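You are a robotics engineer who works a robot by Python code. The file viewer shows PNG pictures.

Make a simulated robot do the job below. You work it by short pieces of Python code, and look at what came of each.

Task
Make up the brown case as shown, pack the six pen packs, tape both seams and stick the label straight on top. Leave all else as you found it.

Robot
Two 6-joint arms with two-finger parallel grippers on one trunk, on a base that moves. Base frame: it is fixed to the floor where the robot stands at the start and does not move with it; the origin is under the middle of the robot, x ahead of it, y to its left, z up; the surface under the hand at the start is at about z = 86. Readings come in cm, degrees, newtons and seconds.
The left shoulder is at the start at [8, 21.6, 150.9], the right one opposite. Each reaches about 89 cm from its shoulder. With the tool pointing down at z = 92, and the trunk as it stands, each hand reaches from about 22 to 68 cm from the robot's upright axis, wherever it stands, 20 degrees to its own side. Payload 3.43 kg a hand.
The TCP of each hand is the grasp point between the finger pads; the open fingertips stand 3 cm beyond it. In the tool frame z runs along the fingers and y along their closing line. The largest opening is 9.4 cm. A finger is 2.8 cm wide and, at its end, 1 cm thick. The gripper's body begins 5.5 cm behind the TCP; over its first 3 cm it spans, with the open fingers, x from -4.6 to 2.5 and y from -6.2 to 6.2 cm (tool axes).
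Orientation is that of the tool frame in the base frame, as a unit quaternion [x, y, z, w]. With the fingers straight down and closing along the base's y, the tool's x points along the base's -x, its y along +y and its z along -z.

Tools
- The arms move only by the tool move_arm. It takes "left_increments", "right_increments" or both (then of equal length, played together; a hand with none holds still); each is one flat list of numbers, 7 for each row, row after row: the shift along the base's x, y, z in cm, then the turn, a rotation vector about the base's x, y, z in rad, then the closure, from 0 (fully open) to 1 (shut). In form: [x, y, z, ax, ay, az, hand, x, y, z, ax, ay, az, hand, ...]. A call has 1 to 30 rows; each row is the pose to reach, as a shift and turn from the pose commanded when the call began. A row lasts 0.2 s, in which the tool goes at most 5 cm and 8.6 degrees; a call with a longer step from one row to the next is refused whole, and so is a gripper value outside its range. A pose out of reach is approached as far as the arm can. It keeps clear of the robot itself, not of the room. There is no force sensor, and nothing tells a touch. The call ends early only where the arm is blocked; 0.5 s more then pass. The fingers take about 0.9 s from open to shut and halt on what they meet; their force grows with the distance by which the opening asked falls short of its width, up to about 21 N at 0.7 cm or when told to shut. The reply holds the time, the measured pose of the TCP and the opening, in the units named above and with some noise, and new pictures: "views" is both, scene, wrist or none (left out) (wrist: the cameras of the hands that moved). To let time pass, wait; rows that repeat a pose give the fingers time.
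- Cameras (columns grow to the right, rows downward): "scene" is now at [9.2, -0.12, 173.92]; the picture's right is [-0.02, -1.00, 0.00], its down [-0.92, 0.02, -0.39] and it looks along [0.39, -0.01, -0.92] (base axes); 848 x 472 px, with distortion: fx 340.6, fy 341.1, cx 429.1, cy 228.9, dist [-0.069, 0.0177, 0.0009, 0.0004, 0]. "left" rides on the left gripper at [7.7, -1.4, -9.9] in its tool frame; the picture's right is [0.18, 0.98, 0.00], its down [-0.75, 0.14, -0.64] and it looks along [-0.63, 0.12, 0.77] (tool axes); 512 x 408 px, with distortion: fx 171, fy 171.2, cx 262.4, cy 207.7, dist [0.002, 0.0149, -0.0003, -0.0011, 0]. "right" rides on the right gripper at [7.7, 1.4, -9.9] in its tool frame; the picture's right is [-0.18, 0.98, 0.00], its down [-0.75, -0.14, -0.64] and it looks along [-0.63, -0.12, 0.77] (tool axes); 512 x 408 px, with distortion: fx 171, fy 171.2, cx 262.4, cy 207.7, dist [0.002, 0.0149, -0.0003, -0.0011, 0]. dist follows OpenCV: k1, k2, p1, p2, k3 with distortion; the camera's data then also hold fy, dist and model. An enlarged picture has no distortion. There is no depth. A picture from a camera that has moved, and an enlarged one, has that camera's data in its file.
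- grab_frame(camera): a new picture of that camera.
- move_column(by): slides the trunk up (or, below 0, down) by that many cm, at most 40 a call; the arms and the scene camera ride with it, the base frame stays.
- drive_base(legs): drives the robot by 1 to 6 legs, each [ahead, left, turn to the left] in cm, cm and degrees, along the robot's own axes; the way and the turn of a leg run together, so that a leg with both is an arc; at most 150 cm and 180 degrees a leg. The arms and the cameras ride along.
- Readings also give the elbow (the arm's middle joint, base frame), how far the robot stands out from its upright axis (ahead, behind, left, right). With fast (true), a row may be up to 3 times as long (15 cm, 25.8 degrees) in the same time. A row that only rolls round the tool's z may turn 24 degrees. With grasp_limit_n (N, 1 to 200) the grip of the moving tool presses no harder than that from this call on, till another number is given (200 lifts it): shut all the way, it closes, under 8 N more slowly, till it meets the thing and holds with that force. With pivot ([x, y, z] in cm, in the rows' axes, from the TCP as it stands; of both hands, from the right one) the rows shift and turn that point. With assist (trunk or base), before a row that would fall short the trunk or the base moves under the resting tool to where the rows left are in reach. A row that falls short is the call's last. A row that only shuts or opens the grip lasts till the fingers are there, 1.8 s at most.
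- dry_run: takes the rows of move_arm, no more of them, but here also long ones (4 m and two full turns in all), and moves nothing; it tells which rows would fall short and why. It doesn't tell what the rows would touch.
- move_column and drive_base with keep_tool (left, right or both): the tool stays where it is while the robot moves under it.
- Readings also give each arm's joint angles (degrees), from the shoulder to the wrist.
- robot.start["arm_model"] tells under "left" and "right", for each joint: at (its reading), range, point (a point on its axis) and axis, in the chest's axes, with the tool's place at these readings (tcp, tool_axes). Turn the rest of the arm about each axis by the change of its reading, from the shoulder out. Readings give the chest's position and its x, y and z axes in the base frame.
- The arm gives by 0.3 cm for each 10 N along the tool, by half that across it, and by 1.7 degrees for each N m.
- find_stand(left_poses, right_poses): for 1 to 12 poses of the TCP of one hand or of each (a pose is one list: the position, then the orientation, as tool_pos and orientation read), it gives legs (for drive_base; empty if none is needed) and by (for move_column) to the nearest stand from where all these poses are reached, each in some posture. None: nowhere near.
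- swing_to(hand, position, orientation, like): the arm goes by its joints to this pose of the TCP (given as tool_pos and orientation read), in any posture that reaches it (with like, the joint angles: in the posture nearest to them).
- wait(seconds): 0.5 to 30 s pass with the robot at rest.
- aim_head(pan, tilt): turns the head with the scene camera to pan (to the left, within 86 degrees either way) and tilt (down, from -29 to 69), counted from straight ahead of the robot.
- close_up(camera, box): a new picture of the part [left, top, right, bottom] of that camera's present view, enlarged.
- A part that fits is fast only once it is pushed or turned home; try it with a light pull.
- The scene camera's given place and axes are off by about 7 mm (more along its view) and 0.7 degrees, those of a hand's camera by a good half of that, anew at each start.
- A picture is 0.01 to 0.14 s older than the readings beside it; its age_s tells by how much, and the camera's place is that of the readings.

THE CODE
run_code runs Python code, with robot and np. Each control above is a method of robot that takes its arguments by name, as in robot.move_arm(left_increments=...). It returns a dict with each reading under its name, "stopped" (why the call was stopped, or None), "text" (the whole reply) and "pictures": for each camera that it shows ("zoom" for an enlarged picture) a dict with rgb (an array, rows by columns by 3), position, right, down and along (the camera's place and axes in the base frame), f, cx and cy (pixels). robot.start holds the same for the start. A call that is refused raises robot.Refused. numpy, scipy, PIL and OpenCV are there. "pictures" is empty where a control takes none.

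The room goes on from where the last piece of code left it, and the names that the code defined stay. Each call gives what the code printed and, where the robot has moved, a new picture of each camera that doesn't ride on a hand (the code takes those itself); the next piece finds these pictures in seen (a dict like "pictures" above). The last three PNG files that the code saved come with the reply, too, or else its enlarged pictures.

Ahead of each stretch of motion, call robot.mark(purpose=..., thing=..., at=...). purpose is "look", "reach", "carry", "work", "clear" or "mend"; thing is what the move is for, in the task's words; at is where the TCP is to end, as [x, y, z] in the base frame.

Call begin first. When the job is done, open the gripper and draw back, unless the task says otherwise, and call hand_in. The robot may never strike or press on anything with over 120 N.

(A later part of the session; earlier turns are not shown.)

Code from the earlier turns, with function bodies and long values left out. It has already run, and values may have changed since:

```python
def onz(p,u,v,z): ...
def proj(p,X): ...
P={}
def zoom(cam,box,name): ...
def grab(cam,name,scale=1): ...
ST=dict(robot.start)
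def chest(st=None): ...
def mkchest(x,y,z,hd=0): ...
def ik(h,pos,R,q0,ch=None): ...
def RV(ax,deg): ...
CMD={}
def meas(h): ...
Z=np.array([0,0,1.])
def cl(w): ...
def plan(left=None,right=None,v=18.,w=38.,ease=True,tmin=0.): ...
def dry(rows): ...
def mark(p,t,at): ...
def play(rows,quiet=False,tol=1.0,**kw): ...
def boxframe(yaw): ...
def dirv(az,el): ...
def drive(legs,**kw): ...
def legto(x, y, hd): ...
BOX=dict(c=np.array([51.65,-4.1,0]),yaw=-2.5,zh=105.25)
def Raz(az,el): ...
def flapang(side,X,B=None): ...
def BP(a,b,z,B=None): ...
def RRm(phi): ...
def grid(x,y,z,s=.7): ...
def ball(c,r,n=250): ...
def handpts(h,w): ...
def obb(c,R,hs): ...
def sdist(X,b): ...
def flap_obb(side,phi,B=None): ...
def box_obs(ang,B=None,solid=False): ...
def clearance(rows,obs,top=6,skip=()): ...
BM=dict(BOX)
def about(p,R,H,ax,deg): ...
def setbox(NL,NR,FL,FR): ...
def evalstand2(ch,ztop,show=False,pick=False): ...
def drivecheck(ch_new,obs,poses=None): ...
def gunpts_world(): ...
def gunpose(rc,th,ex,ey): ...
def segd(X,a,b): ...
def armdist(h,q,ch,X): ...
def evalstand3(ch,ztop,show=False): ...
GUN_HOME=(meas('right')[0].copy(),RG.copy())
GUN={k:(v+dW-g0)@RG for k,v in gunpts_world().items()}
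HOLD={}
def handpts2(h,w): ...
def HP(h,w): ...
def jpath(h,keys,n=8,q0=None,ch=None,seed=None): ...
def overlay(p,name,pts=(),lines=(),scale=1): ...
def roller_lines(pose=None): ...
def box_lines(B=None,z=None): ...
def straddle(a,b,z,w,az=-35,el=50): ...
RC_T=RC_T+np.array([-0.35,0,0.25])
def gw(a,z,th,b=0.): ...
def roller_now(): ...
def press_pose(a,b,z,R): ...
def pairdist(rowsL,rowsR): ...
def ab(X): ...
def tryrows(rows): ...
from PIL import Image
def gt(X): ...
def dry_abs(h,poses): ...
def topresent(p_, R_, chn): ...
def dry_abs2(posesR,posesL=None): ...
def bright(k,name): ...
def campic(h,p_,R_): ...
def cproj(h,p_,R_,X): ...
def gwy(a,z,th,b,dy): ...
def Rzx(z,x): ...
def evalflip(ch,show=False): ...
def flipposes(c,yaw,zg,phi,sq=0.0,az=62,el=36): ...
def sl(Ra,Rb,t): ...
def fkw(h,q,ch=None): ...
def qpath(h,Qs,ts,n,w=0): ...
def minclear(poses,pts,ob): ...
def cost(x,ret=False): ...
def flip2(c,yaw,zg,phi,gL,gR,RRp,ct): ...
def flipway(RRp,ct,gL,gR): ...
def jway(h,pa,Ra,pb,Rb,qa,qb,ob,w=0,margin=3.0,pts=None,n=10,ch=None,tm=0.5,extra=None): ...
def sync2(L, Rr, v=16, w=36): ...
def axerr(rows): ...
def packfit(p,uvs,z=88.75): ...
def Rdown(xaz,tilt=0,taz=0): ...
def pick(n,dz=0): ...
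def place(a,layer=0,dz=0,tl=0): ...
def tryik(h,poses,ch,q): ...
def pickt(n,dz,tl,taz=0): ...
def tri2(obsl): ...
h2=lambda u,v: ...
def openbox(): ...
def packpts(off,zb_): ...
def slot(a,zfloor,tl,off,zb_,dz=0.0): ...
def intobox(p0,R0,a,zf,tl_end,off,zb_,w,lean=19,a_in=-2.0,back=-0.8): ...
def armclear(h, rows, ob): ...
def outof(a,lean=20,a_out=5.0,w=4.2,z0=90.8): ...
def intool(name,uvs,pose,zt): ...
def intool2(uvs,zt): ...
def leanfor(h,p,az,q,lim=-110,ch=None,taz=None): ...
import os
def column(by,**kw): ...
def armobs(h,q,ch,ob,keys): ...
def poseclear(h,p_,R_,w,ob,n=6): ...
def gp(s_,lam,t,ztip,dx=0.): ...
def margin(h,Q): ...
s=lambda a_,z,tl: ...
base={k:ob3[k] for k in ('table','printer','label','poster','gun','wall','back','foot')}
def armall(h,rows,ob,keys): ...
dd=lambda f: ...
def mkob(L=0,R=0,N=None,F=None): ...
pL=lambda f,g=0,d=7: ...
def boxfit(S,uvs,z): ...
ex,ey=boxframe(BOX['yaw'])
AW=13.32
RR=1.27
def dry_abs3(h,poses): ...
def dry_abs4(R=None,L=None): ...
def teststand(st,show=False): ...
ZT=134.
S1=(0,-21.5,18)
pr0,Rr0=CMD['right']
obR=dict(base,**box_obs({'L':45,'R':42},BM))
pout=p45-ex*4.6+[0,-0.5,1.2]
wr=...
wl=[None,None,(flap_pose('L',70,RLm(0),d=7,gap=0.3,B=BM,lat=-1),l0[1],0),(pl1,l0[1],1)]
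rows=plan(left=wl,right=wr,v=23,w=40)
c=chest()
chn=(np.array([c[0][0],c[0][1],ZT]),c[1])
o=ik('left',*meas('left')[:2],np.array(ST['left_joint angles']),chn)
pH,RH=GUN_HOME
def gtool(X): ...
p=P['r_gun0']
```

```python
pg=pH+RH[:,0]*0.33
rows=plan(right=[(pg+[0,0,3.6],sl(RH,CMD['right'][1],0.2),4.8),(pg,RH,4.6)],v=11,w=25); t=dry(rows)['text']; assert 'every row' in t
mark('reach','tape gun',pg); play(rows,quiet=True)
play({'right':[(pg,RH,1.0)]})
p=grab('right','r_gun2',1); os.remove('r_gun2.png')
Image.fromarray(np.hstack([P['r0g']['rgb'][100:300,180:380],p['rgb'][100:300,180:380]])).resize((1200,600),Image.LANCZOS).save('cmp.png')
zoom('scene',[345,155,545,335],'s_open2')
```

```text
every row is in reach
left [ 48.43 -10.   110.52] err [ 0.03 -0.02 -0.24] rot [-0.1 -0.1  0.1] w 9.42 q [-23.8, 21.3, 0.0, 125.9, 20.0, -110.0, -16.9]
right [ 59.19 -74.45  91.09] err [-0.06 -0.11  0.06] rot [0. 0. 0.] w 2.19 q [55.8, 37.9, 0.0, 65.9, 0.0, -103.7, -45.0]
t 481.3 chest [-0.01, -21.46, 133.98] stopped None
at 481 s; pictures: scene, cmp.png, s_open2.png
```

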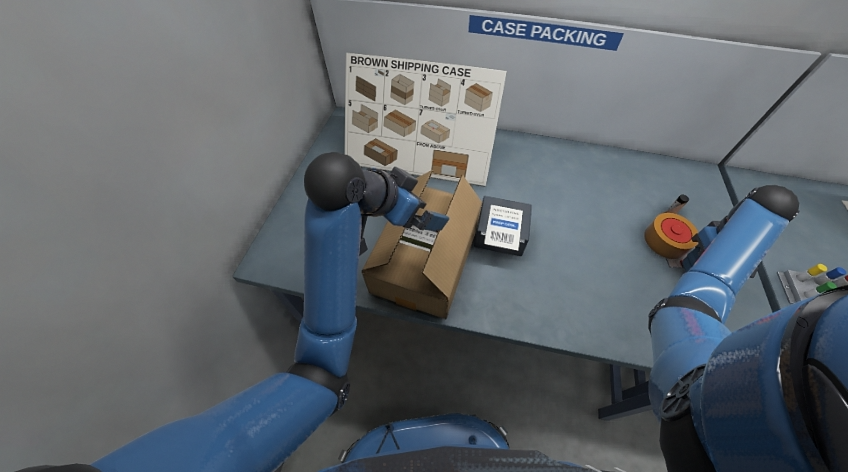

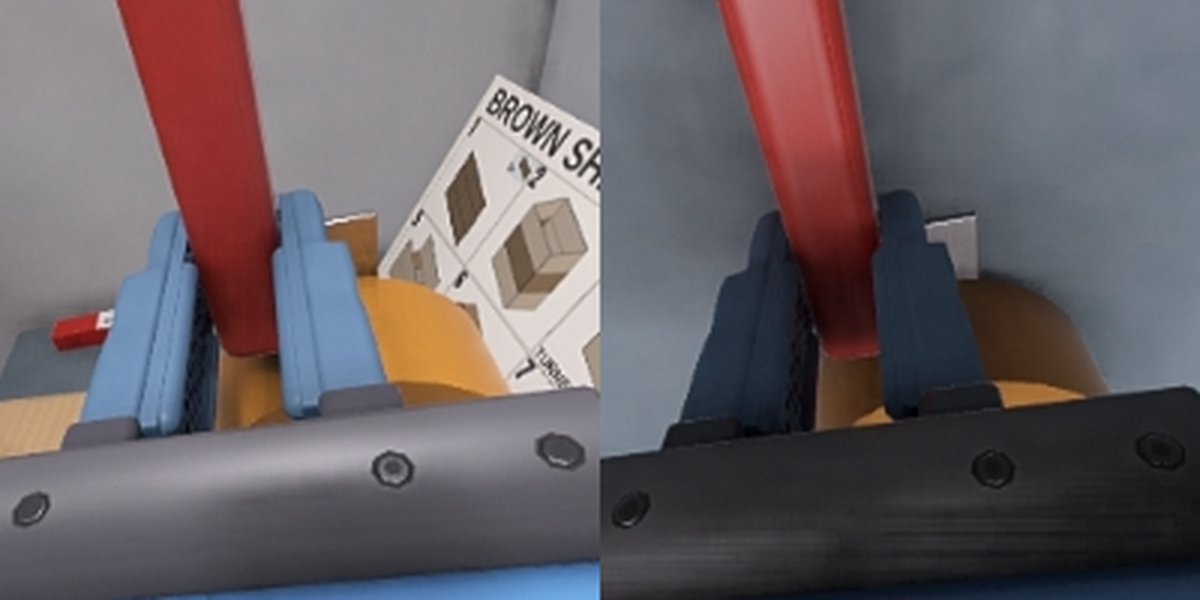

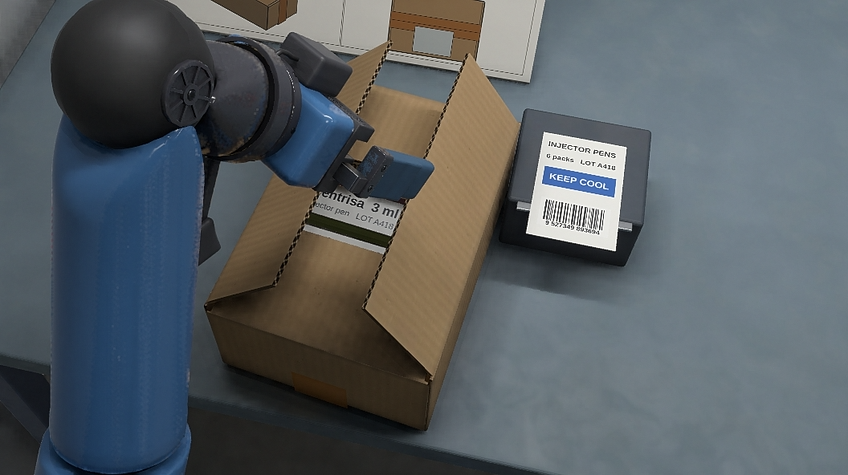

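```python
GUN_HOME2=(pg.copy(),RH.copy()); HOLD['right']=GUN
S=P['s_open2']; L=P['l_open']
for n,uv,z in (('NL',(205,305),96.45),('NR',(431,378),96.45),('FR',(520,123),96.45),('bNL',(225,366),86.6),('bNR',(426,430),86.6),('tape',(319,405),86.1)):
    print(n,ab(onz(S,*uv,z)))
for n,o in (('L far tip',[(S,(390,41)),(L,h2(623,358))]),('R far tip',[(S,(467,54)),(L,h2(541,366))]),('far minor hinge',[(S,(375,86)),(L,h2(610,290))])):
    X,e=tri2(o); print(n,ab(X),e,flapang('L' if n[0]=='L' else 'R',X,BM))
for n,uv in (('L near tip',(274,286)),('R near tip',(363,305))): print(n,[ab(onz(S,*uv,z)) for z in (102.6,103.4)])
print('far hinge',[ab(onz(S,*uv,96.3)) for uv in ((375,86),(444,103))],[ab(onz(L,*h2(*uv),96.3)) for uv in ((500,293),(606,290))])
print('L hinge',[ab(onz(L,*h2(*uv),96.45)) for uv in ((806,0),(712,278))])
```

```text
NL [-13.64   8.73  96.45]
NR [-13.08  -9.8   96.45]
FR [12.99 -9.25 96.45]
bNL [-14.25   8.26  86.6 ]
bNR [-13.41  -9.95  86.6 ]
tape [-14.42  -0.67  86.1 ]
L far tip [ 12.54   3.11 102.69] [np.float64(0.08), np.float64(0.08)] (43.8, 8.72)
R far tip [ 12.6   -3.85 103.51] [np.float64(0.14), np.float64(0.14)] (36.7, 8.87)
far minor hinge [ 9.06  2.66 99.36] [np.float64(1.07), np.float64(1.07)] (75.9, 12.18)
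L near tip [array([-13.07,   2.38, 102.6 ]), array([-13.45,   2.12, 103.4 ])]
R near tip [array([-12.21,  -4.12, 102.6 ]), array([-12.6 ,  -4.29, 103.4 ])]
far hinge [array([12.59,  4.63, 96.3 ]), array([12.92, -2.05, 96.3 ])] [array([12.12, -8.7 , 96.3 ]), array([12.58,  1.2 , 96.3 ])]
L hinge [array([-4.23,  8.73, 96.45]), array([11.5 ,  9.34, 96.45])]
at 481 s; pictures: none, as the robot has not moved
```

```python
BOX.update(c=BOX['c']+ey*-0.15,yaw=-9.65); BM.update(c=BOX['c'].copy(),yaw=-9.65); ex,ey=boxframe(BOX['yaw']); TOP=96.75
def solid(top=None): return obb(BP(0,0,(86.05+(top or TOP))/2),np.c_[ex,ey,Z],np.array([13.3,9.3,((top or TOP)-86.05)/2]))
obT={k:v for k,v in base.items() if k!='gun'}; obT['box']=solid()
obT['rack']=obb(np.array([65,-112,92]),np.eye(3),np.array([12,14,6]))
obS=dict(obT,box=solid(104))
plift=pg+[0,0.3,6]; Rlift=RV(dirv(-40-90,0),8)@RH
ppre=gw(AW+RR+2.2,TOP+6,108)
ws=jway('right',plift,Rlift,ppre[0],ppre[1],ST['right_joint angles'],[15,42,0,65,87,-78,125],obS,w=2.2,margin=4,n=12)
wr=[(pg+[0,0,2.5],sl(RH,Rlift,0.25),0),(plift,Rlift,0)]+[(p_,R_,0) for p_,R_ in ws]
def strad(h,a=-3.0,dR=7.5,dL=8.0,press=0.):
    bR=-(9.15-np.sqrt(dR**2-h*h))-0.25; bL=9.15-np.sqrt(dL**2-h*h)+0.25
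    return straddle(a,(bL+bR)/2,TOP+h*0.97-press,min(9.4,(bL-bR)/np.cos(np.radians(25))),az=-25)
wl=[None]*3+[straddle(-3,-0.45,105,9.4,az=-25),strad(6.2)]+[strad(h) for h in (5.6,5,4.2,3.3,2.3,1.2)]+[strad(0,press=0.25)]
for w_ in wl[3:]: print(w_[0].round(1),round(w_[2],1))
rows=plan(left=wl,right=wr,v=20,w=38); print(len(rows['left']),dry(rows)['text'][:300])
clearance({'right':rows['right']},obS,5); pairdist(rows['left'],rows['right'])
Qs=tryik('right',[r_[:2] for r_ in rows['right']],chest(),ST['right_joint angles'])
print(np.c_[np.array([r_[0] for r_ in rows['right']]),np.array([r_[0]+r_[1]@RC_T for r_ in rows['right']]),Qs[:,[0,1,3,4,5,6]]].round(0)[::2])
```

```text
jway [  55.   35.    0.   82.   -0. -109.  -45.] [ 16.  45.   0.  67.  86. -79. 130.] (np.float64(4.0), 147, array([  40.,   38.,    0.,   80.,   52., -111.,   59.]))
[ 48.4 -10.6 108. ] 9.4
[ 48.4 -10.6 105.8] 9.4
[ 48.4 -10.5 105.2] 8.9
[ 48.4 -10.5 104.6] 7.7
[ 48.4 -10.5 103.8] 6.4
[ 48.4 -10.4 103. ] 5.3
[ 48.4 -10.4 102. ] 4.4
[ 48.4 -10.4 100.9] 3.8
[ 48.4 -10.4  99.5] 3.6
every row is in reach
26 every row is in reach
  clear ('right', 'roll', 'table') (0.5, 0)
  clear ('right', 'roller', 'table') (0.6, 0)
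  clear ('right', 'handle', 'table') (1.5, 0)
  clear ('right', 'roller', 'box') (2.3, 25)
  clear ('right', 'finger', 'table') (2.5, 0)
  between hands (16.3, 25, 'roller')
[[  59.  -74.   92.   78.  -75.   90.   56.   38.   68.   -0. -105.  -45.]
 [  60.  -73.   97.   79.  -75.   97.   55.   35.   81.    1. -109.  -41.]
 [  62.  -69.   98.   80.  -75.   99.   53.   35.   82.   10. -110.  -24.]
 [  65.  -65.   99.   81.  -74.   99.   51.   36.   81.   19. -110.   -7.]
 [  67.  -60.  100.   82.  -72.   98.   49.   36.   81.   28. -111.   10.]
 [  68.  -55.  102.   82.  -68.   97.   46.   37.   81.   36. -111.   28.]
 [  70.  -50.  104.   81.  -63.   95.   43.   38.   81.   45. -111.   46.]
 [  70.  -45.  106.   79.  -56.   94.   39.   39.   80.   54. -111.   63.]
 [  71.  -39.  109.   77.  -48.   93.   35.   40.   78.   62. -108.   80.]
 [  73.  -33.  112.   75.  -39.   94.   30.   41.   76.   69. -103.   95.]
 [  74.  -28.  115.   73.  -31.   96.   26.   42.   73.   75.  -96.  108.]
 [  75.  -23.  117.   71.  -22.   99.   21.   44.   70.   81.  -88.  120.]
 [  77.  -18.  119.   69.  -15.  102.   17.   45.   67.   85.  -81.  129.]]
at 481 s; pictures: scene
```

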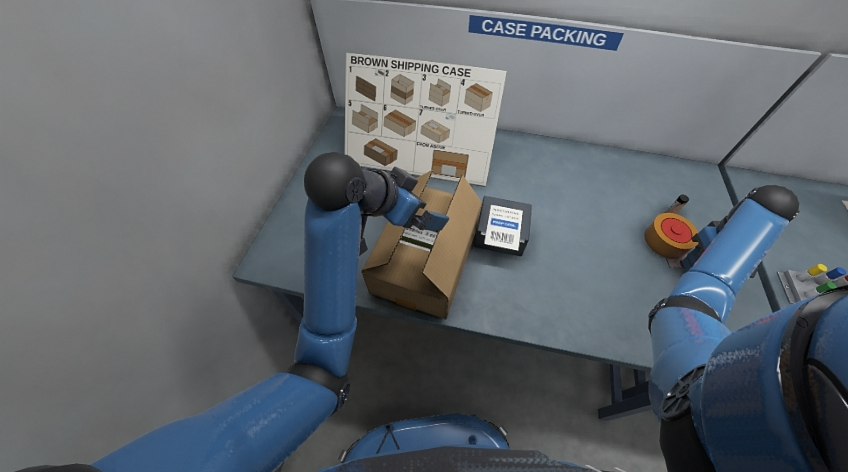

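```python
mark('carry','tape gun',ppre[0]); play(rows)
zoom('scene',[345,110,545,335],'s_tp0'); grab('left','l_tp0',2); grab('right','r_tp0',2)
```

```text
left [ 48.37 -10.4   99.62] err [-0.01  0.02  0.1 ] rot [-0.2 -0.4  0.2] w 3.7 q [-24.8, 8.9, 0.0, 118.8, 17.6, -90.5, -21.6]
right [ 76.77 -17.47 119.43] err [ 0.01 -0.02 -0.07] rot [-0.2  0.4 -0.1] w 2.18 q [16.1, 45.1, 0.0, 67.0, 85.4, -79.5, 130.7]
t 487.5 chest [0.04, -21.49, 133.98] stopped None
at 488 s; pictures: scene, s_tp0.png, l_tp0.png, r_tp0.png
```

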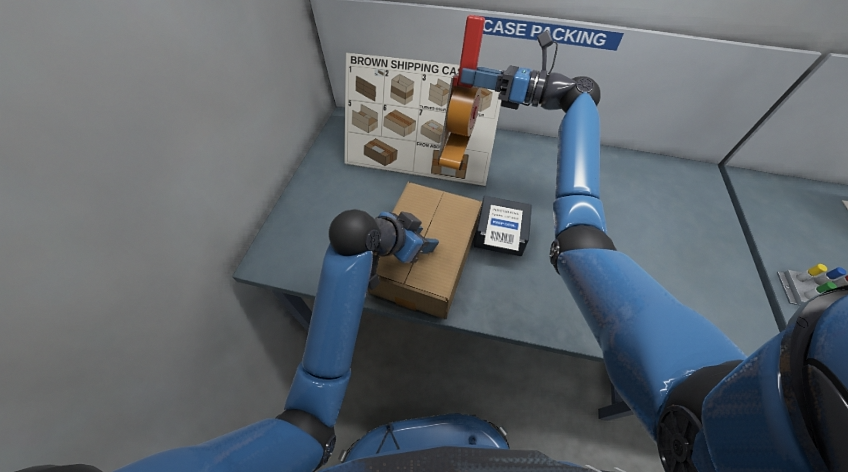

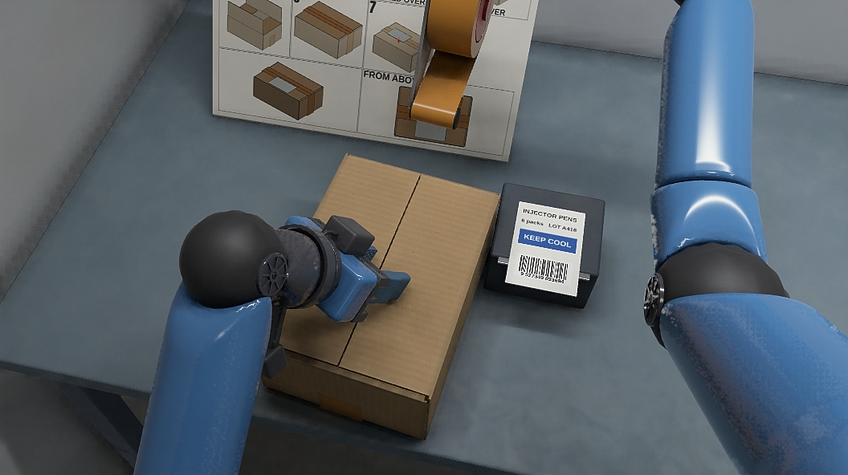

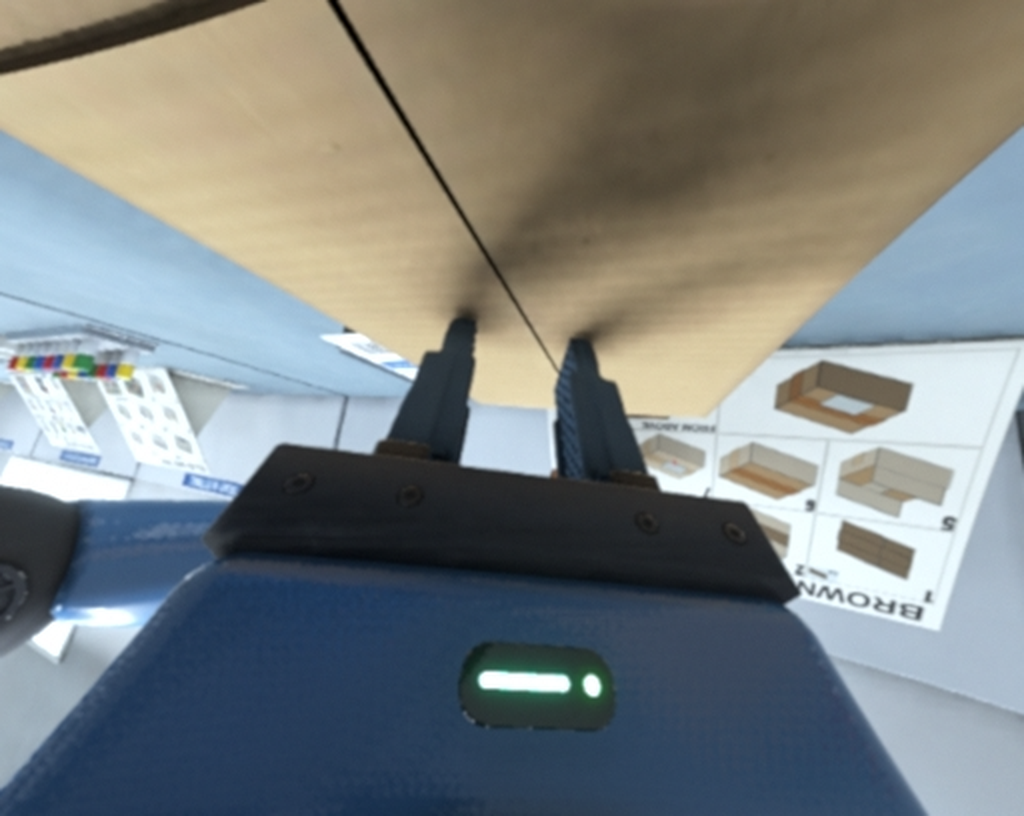

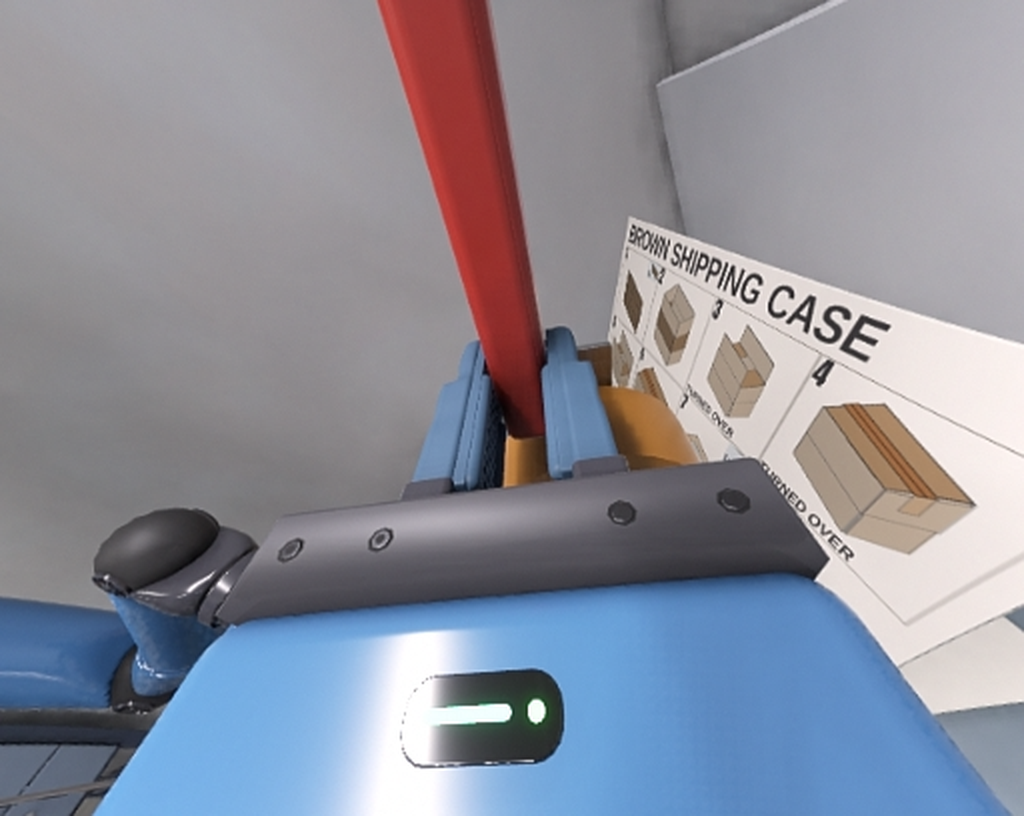

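```python
S=P['s_tp0']; L=P['l_tp0']
X,e=tri2([(S,(347,153)),(L,h2(707,416))]); print('FL',ab(X),e)
for n,uv in (('seam far',(421,173)),('seam',(381,265)),('seam near',(338,366)),('FL',(347,153)),('FR',(499,193)),('NR',(430,399))): print(n,ab(onz(S,*uv,TOP)))
for n,uv in (('seam',(332,0)),('seam',(480,245)),('seam',(555,370)),('FL',(707,416)),('near edge',(0,73)),('near edge',(263,0))): print('L',n,ab(onz(L,*h2(*uv),TOP)))
m=meas('right'); rc=m[0]+m[1]@RC_T; print('roller',roller_now(),proj(S,np.array([rc,rc+ey*2.4,rc-ey*2.4])).round(0))
ml=meas('left'); tips=np.array([ml[0]+ml[1]@[1.3,y,2.85] for y in (-2.4,2.4)]); print([ab(t) for t in tips],proj(S,tips).round(0))
zoom('scene',[425,130,485,185],'s_roller')
print(proj(P['s_roller'],np.array([rc,rc+ey*2.4,rc-ey*2.4,rc-ey*2.4+Z*1.27,rc-ey*2.4-Z*1.27])).round(0))
```

```text
FL [13.07  9.36 96.15] [np.float64(0.02), np.float64(0.02)]
seam far [12.54 -0.02 96.75]
seam [-0.98 -0.07 96.75]
seam near [-13.25  -0.2   96.75]
FL [12.56  9.15 96.75]
FR [12.67 -9.22 96.75]
NR [-13.48  -9.49  96.75]
L seam [-13.13  -0.02  96.75]
L seam [-8.66 -0.01 96.75]
L seam [ 1.08 -0.08 96.75]
L FL [10.24  8.81 96.75]
L near edge [-13.29  -6.55  96.75]
L near edge [-13.29  -0.94  96.75]
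roller [ 16.71  -0.09 102.72] [[435. 111.]
 [415. 106.]
 [456. 116.]]
[array([-4.  , -2.42, 96.61]), array([-1.99,  1.94, 96.61])] [[392. 295.]
 [360. 268.]]
[[387. 273.]
 [303. 252.]
 [472. 294.]
 [475. 260.]
 [468. 328.]]
at 488 s; pictures: s_roller.png
```

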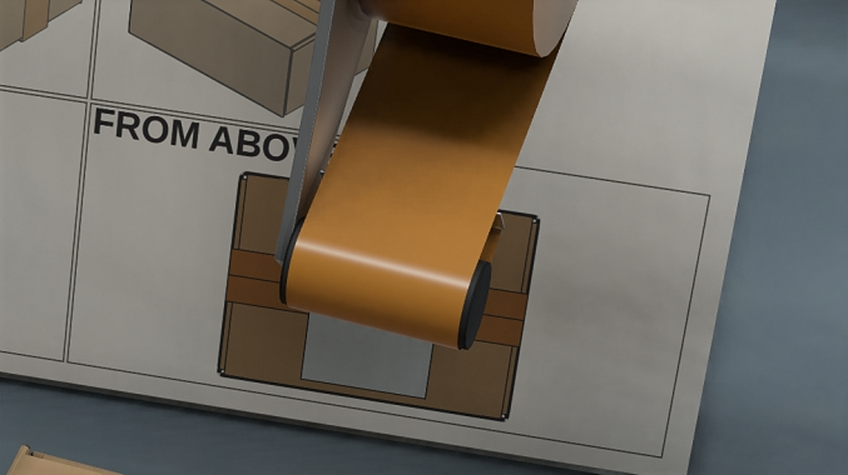

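```python
BOX.update(c=BOX['c']+ey*-0.06,yaw=-9.4); BM.update(c=BOX['c'].copy(),yaw=-9.4); ex,ey=boxframe(BOX['yaw']); TOP=96.6; obT['box']=solid()
def corner(sg,psi,th,itf):
    # psi 0 = on the end wall, 90 = on top
    cx,cz=sg*(AW-0.3),TOP-0.3; r=RR+0.3-itf
    return gw(cx+sg*r*np.cos(np.radians(psi)),cz+r*np.sin(np.radians(psi)),th)
wr=[gw(AW+RR+1.3,TOP+1,116),gw(AW+RR+0.5,TOP-2.9,120),gw(AW+RR-0.65,TOP-3.0,120)+(0.6,),gw(AW+RR-0.65,TOP-1.7,120)+(0.5,),corner(1,0,117,0.6)+(0.5,),corner(1,30,107,0.5),corner(1,60,96,0.4),corner(1,90,85,0.33),gw(9.5,TOP+RR-0.33,78)+(0.6,),gw(5,TOP+RR-0.35,73)+(0.7,)]
l0=CMD['left']
wl=[None,(l0[0]+[0,0,-0.35],l0[1],3.6)]
rows=plan(left=wl,right=wr,v=9,w=24); print(len(rows['right']),dry(rows)['text'][:300]); clearance({'right':rows['right']},obT,7); pairdist(rows['left'],rows['right'])
armall('right',rows,obT,['poster','printer','label'])
```

```text
every row is in reach
30 every row is in reach
  clear ('right', 'roller', 'box') (-0.5, 10)
  clear ('right', 'roll', 'poster') (1.5, 7)
  clear ('right', 'body', 'poster') (5.2, 7)
  clear ('right', 'roller', 'printer') (5.8, 6)
  clear ('right', 'roll', 'box') (6.2, 10)
  clear ('right', 'roller', 'table') (6.7, 9)
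  clear ('right', 'roll', 'printer') (6.8, 10)
  between hands (3.8, 29, 'roller')
  arm right {'poster': 13.4, 'printer': 10.3, 'label': 10.8} [  9.  10.   0. 119.  78. -76. 114.]
at 488 s; pictures: scene
```

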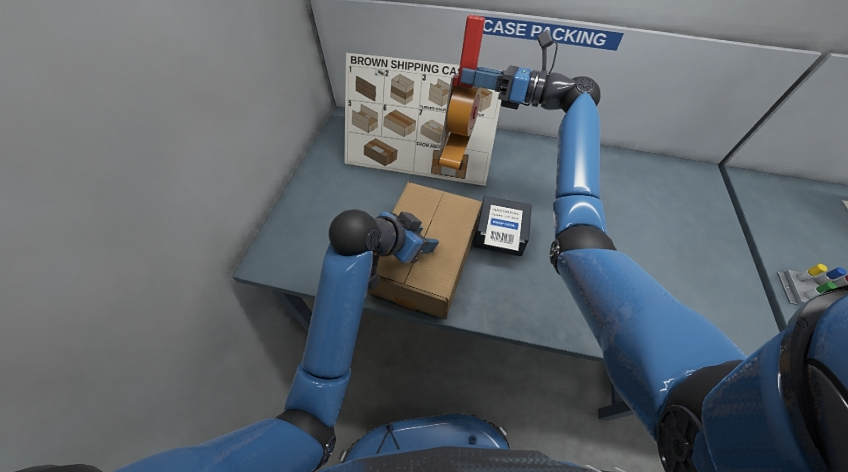

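```python
mark('work','top seam of the case',wr[-1][0]); play(rows); print(roller_now())
zoom('scene',[345,110,545,335],'s_tp1'); grab('left','l_tp1',2)
```

```text
left [ 48.33 -10.45  99.57] err [-0.05 -0.03  0.4 ] rot [-0.1 -0.8  0. ] w 3.67 q [-24.8, 8.8, 0.0, 118.6, 17.5, -90.0, -21.7]
right [ 53.88 -13.83 116.56] err [-0.25 -0.17  0.39] rot [ 0.4 -0.7  0.2] w 2.18 q [9.2, 10.1, 0.0, 119.5, 78.7, -75.9, 113.3]
t 494.0 chest [-0.16, -21.59, 133.95] stopped None
[ 4.97 -0.04 97.95]
at 494 s; pictures: scene, s_tp1.png, l_tp1.png
```

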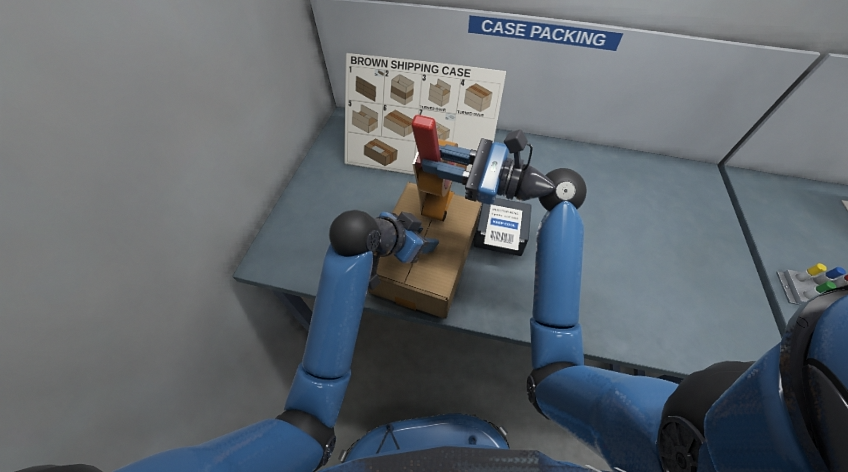

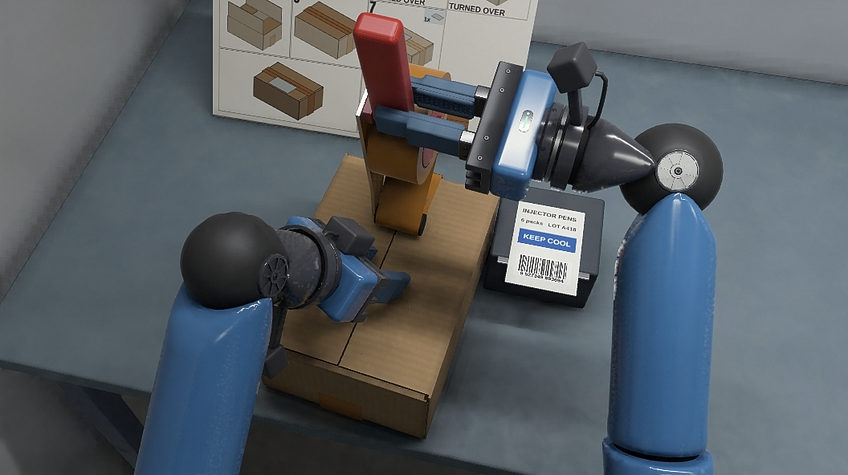

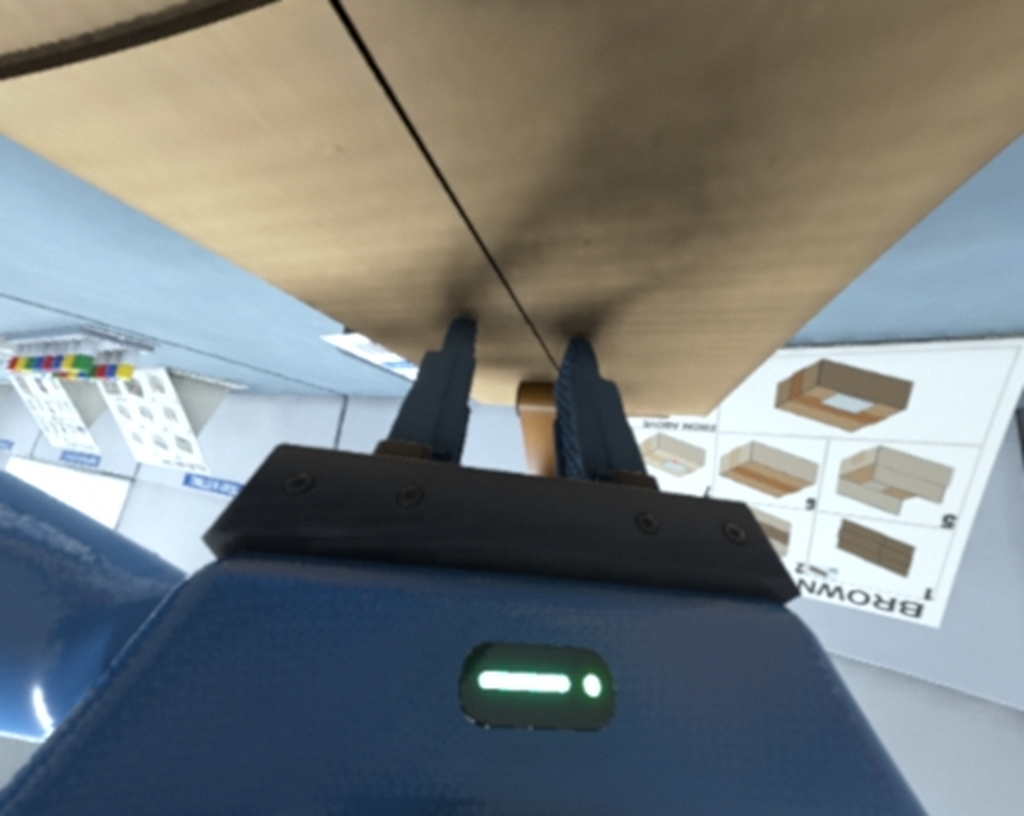

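```python
zoom('scene',[410,175,475,235],'s_tp1z')
RLs=Raz(BOX['yaw']-58,50); l0=CMD['left']
pp_=press_pose(-1,6.8,TOP-0.45,RLs)
wl=[(l0[0]+[0,0.3,2.2],sl(l0[1],RLs,0.1),3.0),((l0[0]+pp_)/2+[0,0,3.0],sl(l0[1],RLs,0.55),1.0),(pp_+[0,0,2.0],RLs,0),(pp_,RLs,0,0.4)]
rows=plan(left=wl,v=13,w=36); print(len(rows['left']),dry(rows)['text'][:200]); clearance(rows,obT,3); pairdist(rows['left'],[(CMD['right'][0],CMD['right'][1],1.0)])
def teststand2(st):
    chn=mkchest(st[0],st[1],chest()[0][2],st[2])
    dense=[gw(5,TOP+RR,73),gw(0,TOP+RR,62),gw(-7,TOP+RR,50),gw(-AW,TOP+RR,42),gw(-AW-0.9,TOP+0.9,30),gw(-AW-RR,TOP,20),gw(-AW-RR,TOP-0.5,8),gw(-AW-RR,TOP-1,-5),gw(-AW-RR,TOP-2,-18),gw(-AW-RR,TOP-3,-28),gw(-AW-RR,TOP-7.2,-30),gw(-AW-RR,TOP-0.5,0),gw(-AW-RR-0.7,TOP-3.5,28),gw(-AW-RR,TOP-6.2,66)]
    Q=tryik('right',[s_[:2] for s_ in dense],chn,ST['right_joint angles'])
    g=ik('right',*GUN_HOME2,np.array([50,45,0,55,0,-100,-48.]),chn)
    print(st,'j6max',Q[:,5].max().round(),'q4max',Q[:,3].max().round(),'j5max',Q[:,4].max().round(),'gun',g[0][3].round(),round(g[1],1),dry_abs4([topresent(*s_[:2],chn) for s_ in dense],[topresent(pp_,RLs,chn)]*len(dense))[:120])
ch0=chest()
for st in ((-8,-22,18),(-8,-23.5,18),(-7,-22.5,14),(-9,-24,18),(-6.5,-22,12)): teststand2(st)
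```

```text
every row is in reach
9 every row is in reach
  clear ('left', 'finger', 'box') (-0.6, 8)
  clear ('left', 'cam', 'box') (4.3, 0)
  clear ('left', 'body', 'box') (5.2, 8)
  between hands (3.8, 4, 'roller')
(-8, -22, 18) j6max -28.0 q4max 142.0 j5max 124.0 gun 36.0 0.0 every row is in reach
(-8, -23.5, 18) j6max -25.0 q4max 141.0 j5max 127.0 gun 41.0 0.0 every row is in reach
(-7, -22.5, 14) j6max -26.0 q4max 140.0 j5max 126.0 gun 40.0 0.0 every row is in reach
(-9, -24, 18) j6max -27.0 q4max 139.0 j5max 125.0 gun 37.0 0.0 every row is in reach
(-6.5, -22, 12) j6max -26.0 q4max 140.0 j5max 125.0 gun 38.0 0.0 every row is in reach
at 494 s; pictures: scene, s_tp1z.png
```

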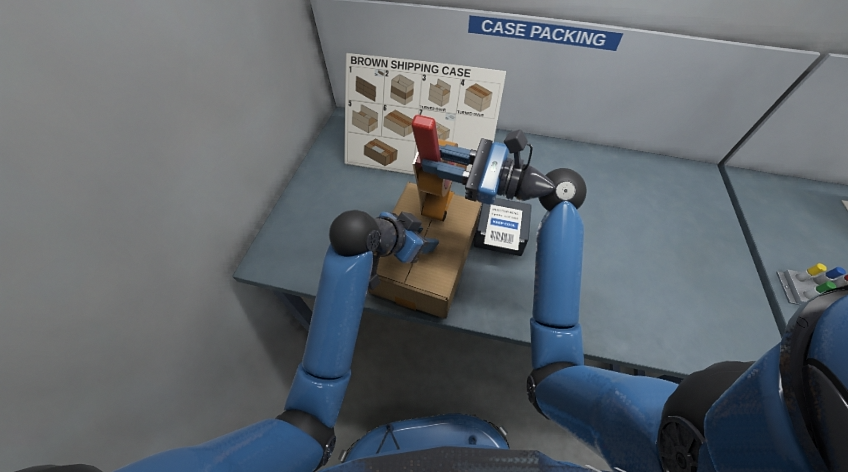

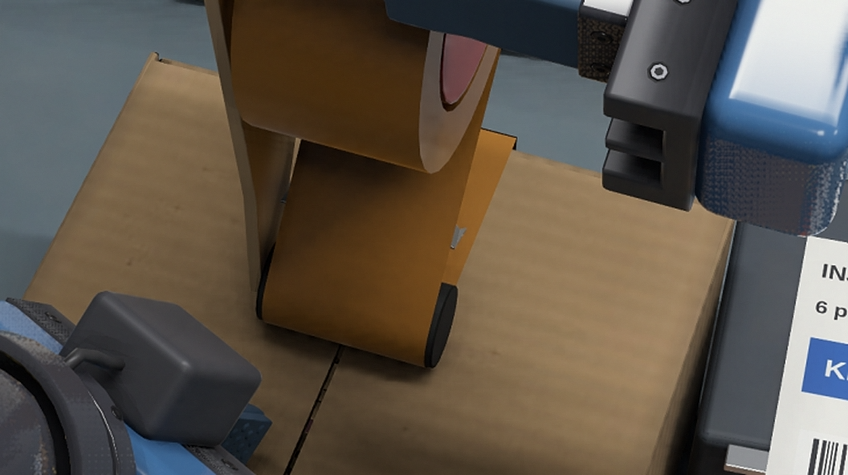

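```python
mark('work','top seam of the case',pp_); play(rows)
before={h:meas(h) for h in ('left','right')}
drive([legto(-8,-23,18)],keep_tool='both'); print(roller_now())
for h in ('left','right'): print(h,(meas(h)[0]-before[h][0]).round(2))
zoom('scene',[345,100,545,300],'s_tp2'); grab('left','l_tp2',2)
```

```text
left [51.81 -3.69 99.59] err [-0.04 -0.16  0.42] rot [-0.1 -0.7  0. ] w 0.02 q [-8.9, 22.3, 0.0, 98.8, 40.6, -104.9, -60.0]
right [ 53.84 -13.83 116.57] err [-0.29 -0.17  0.4 ] rot [ 0.4 -0.7 -0. ] w 2.18 q [9.2, 10.0, 0.0, 119.4, 78.7, -75.9, 113.3]
t 495.9 chest [-0.21, -21.59, 133.97] stopped None
left [51.81 -3.69 99.59] err [-0.04 -0.16  0.42] rot [-0.1 -0.9  0.2] w 0.02 q [-8.8, 34.4, 0.0, 78.5, 39.5, -98.6, -65.5]
right [ 53.65 -13.65 116.65] err [-0.48  0.01  0.48] rot [ 0.3 -0.6  0.2] w 2.18 q [8.9, 21.0, 0.0, 103.3, 79.7, -74.7, 108.4]
t 498.0 chest [-8.05, -23.05, 134.09] stopped None
[-7.62, -23.0, 18.2]
[ 4.68  0.06 98.03]
left [0. 0. 0.]
right [-0.19  0.18  0.08]
at 498 s; pictures: scene, s_tp2.png, l_tp2.png
```

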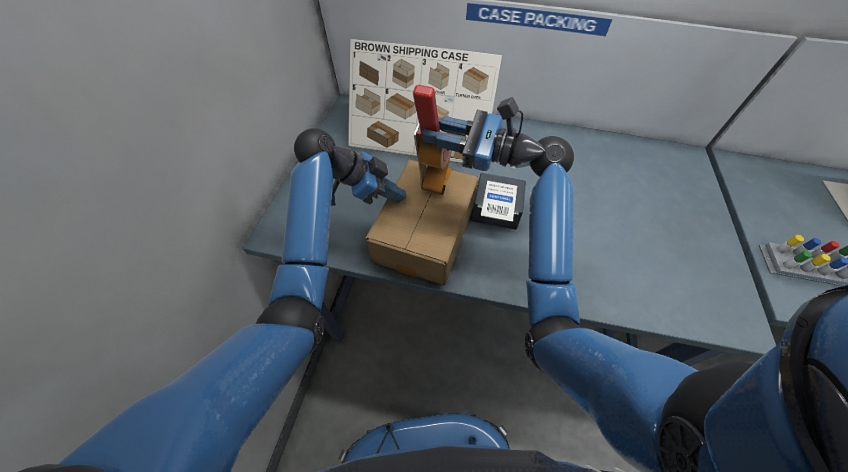

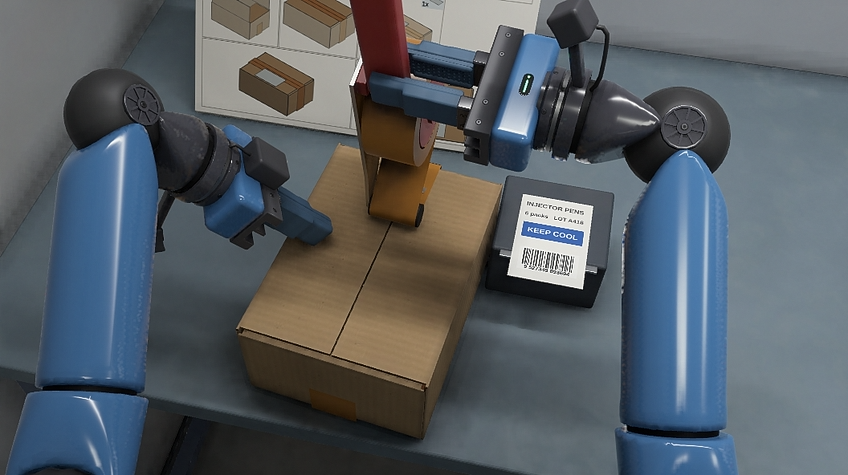

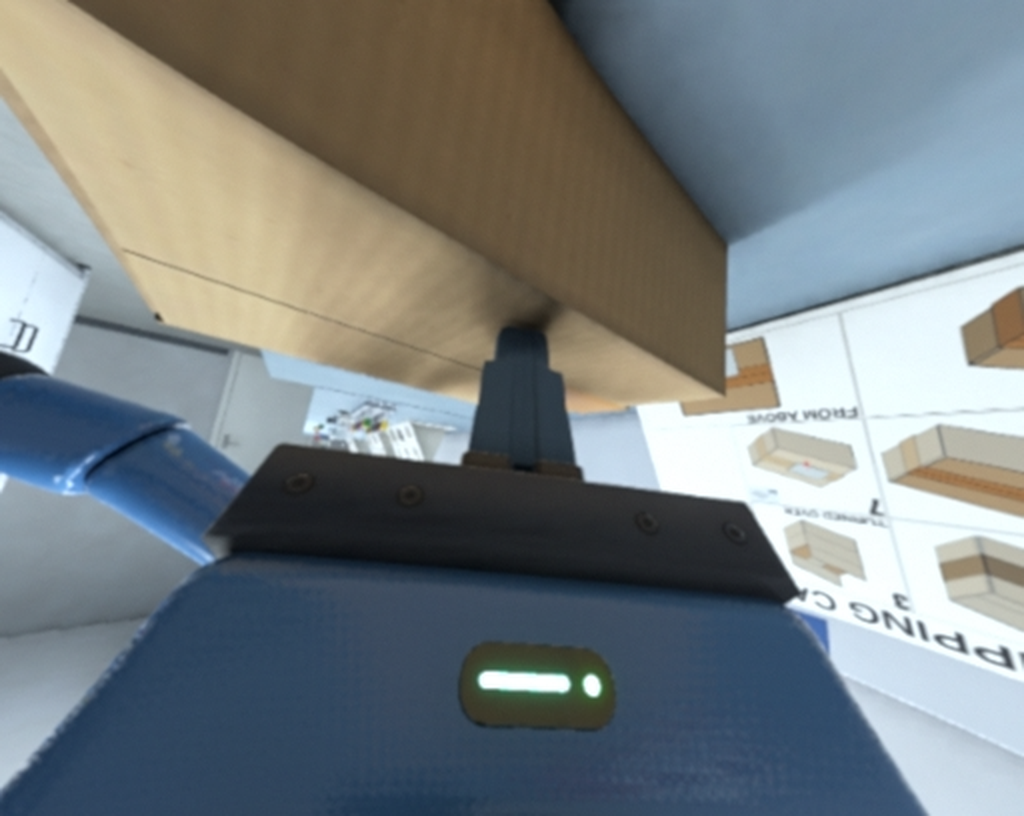

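```python
S=P['s_tp2']
for n,uv in (('seam near',(331,354)),('seam',(390,223)),('NL',(238,328)),('NR',(426,387)),('FL',(339,145)),('FR',(501,184))): print(n,ab(onz(S,*uv,TOP)))
for n,uv in (('bottom tape',(333,414)),('bNL',(253,384)),('bNR',(422,438))): print(n,ab(onz(S,*uv,86.3)))
m=meas('right'); rc=m[0]+m[1]@RC_T; print(proj(S,np.array([rc-ey*2.6])).round(0))
CMD['right']=(CMD['right'][0]+meas('right')[0]-before['right'][0],CMD['right'][1])
wr=[gw(0,TOP+RR-0.35,63),gw(-7,TOP+RR-0.42,51),corner(-1,90,42,0.5),corner(-1,60,20,0.55),corner(-1,30,-5,0.6),corner(-1,0,-28,0.7),gw(-AW-RR+0.7,TOP-3,-29)+(0.6,),gw(-AW-RR+0.7,TOP-7.1,-30)+(0.9,)]
rows=plan(right=wr,v=11,w=26); print(len(rows['right']),dry(rows)['text'][:300]); clearance(rows,obT,7); pairdist([(CMD['left'][0],CMD['left'][1],1.0)],rows['right'])
armall('right',rows,obT,['table','printer'])
```

```text
seam near [-13.07  -0.04  96.6 ]
seam [ 3.57  0.1  96.6 ]
NL [-13.32   9.17  96.6 ]
NR [-13.46  -9.24  96.6 ]
FL [12.43  9.18 96.6 ]
FR [12.66 -9.21 96.6 ]
bottom tape [-13.89   0.04  86.3 ]
bNL [-13.42   9.13  86.3 ]
bNR [-13.42  -9.26  86.3 ]
[[418. 212.]]
every row is in reach
36 every row is in reach
  clear ('right', 'roller', 'box') (-0.6, 25)
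  clear ('right', 'roller', 'table') (2.1, 35)
  clear ('right', 'roll', 'table') (4.5, 35)
  clear ('right', 'roll', 'box') (7.0, 20)
  clear ('right', 'roller', 'printer') (7.8, 0)
  clear ('right', 'roller', 'label') (9.4, 0)
  clear ('right', 'body', 'table') (11.0, 35)
  between hands (1.6, 3, 'roller')
  arm right {'table': 12.6, 'printer': 17.8} [-31. -23.   0.  88. 124. -39. -71.]
at 498 s; pictures: scene
```

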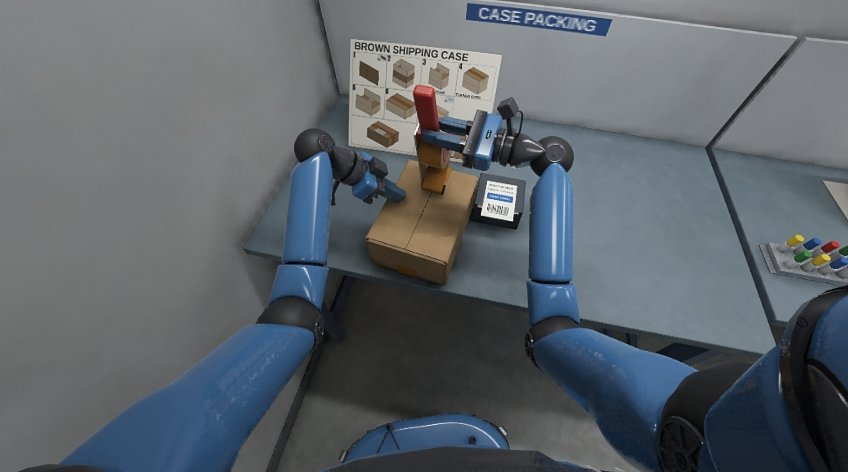

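```python
wr=[gw(0,TOP+RR-0.33,63),gw(-7,TOP+RR-0.42,51),corner(-1,90,42,0.5),corner(-1,60,20,0.62),corner(-1,30,-5,0.72),corner(-1,0,-28,0.82),gw(-AW-RR+0.82,TOP-3,-29)+(0.6,),gw(-AW-RR+0.82,TOP-7.1,-30)+(0.9,)]
rows=plan(right=wr,v=11,w=26)
mark('work','top seam of the case',wr[-1][0]); play(rows); print(roller_now())
zoom('scene',[345,130,520,330],'s_tp3'); grab('left','l_tp3',2)
```

```text
left [52.08 -3.49 99.55] err [0.23 0.04 0.38] rot [-0.1 -1.   0.1] w 0.02 q [-8.7, 34.5, 0.0, 78.6, 39.6, -98.6, -65.6]
right [20.74 -8.41 82.9 ] err [-0.03 -0.28  0.09] rot [-0.  -0.1  0.7] w 2.19 q [-29.9, -23.3, 0.0, 89.2, 121.7, -40.2, -69.1]
t 505.9 chest [-7.79, -22.81, 134.08] stopped None
[-13.79  -0.07  89.61]
at 506 s; pictures: scene, s_tp3.png, l_tp3.png
```

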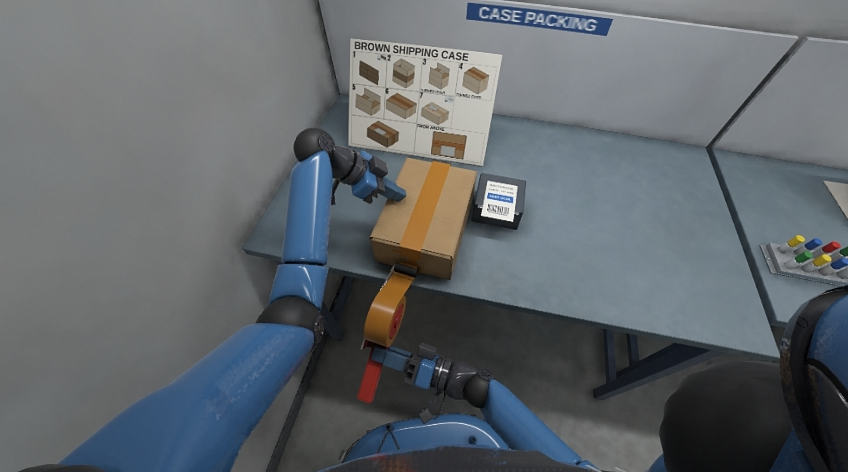

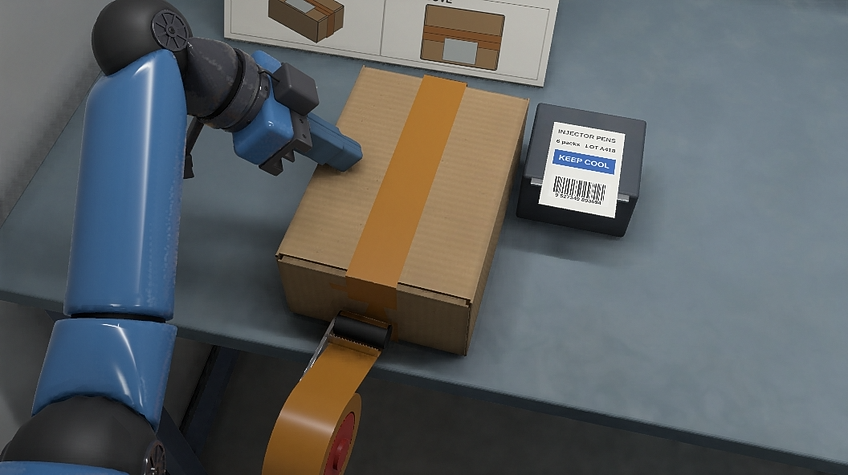

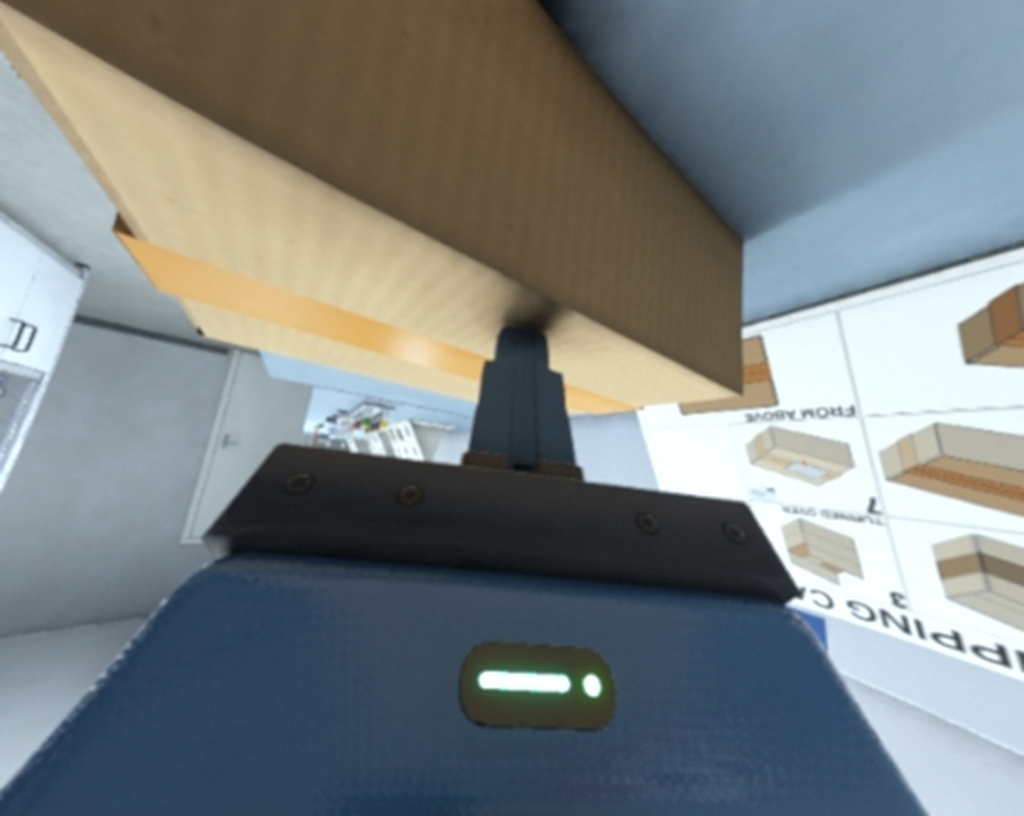

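```python
S=P['s_tp3']
boxfit(S,[(363,66),(529,100),(471,301),(278,253)],96.6)
for n,uv in (('tape near L',(346,275)),('tape near R',(396,288)),('tape far L',(423,75)),('tape far R',(467,83))): print(n,ab(onz(S,*uv,TOP)))
p=zoom('scene',[378,245,438,295],'s_tp3z'); bright('s_tp3z','s_tp3zb')
```

```text
c [ 52.87 -11.28  96.6 ] yaw -5.79 -6.09 L 25.78 W 18.54
tape near L [-12.71   1.58  96.6 ]
tape near R [-12.49  -3.19  96.6 ]
tape far L [14.01  3.47 96.6 ]
tape far R [14.44 -1.44 96.6 ]
at 506 s; pictures: s_tp3z.png, s_tp3zb.png
```

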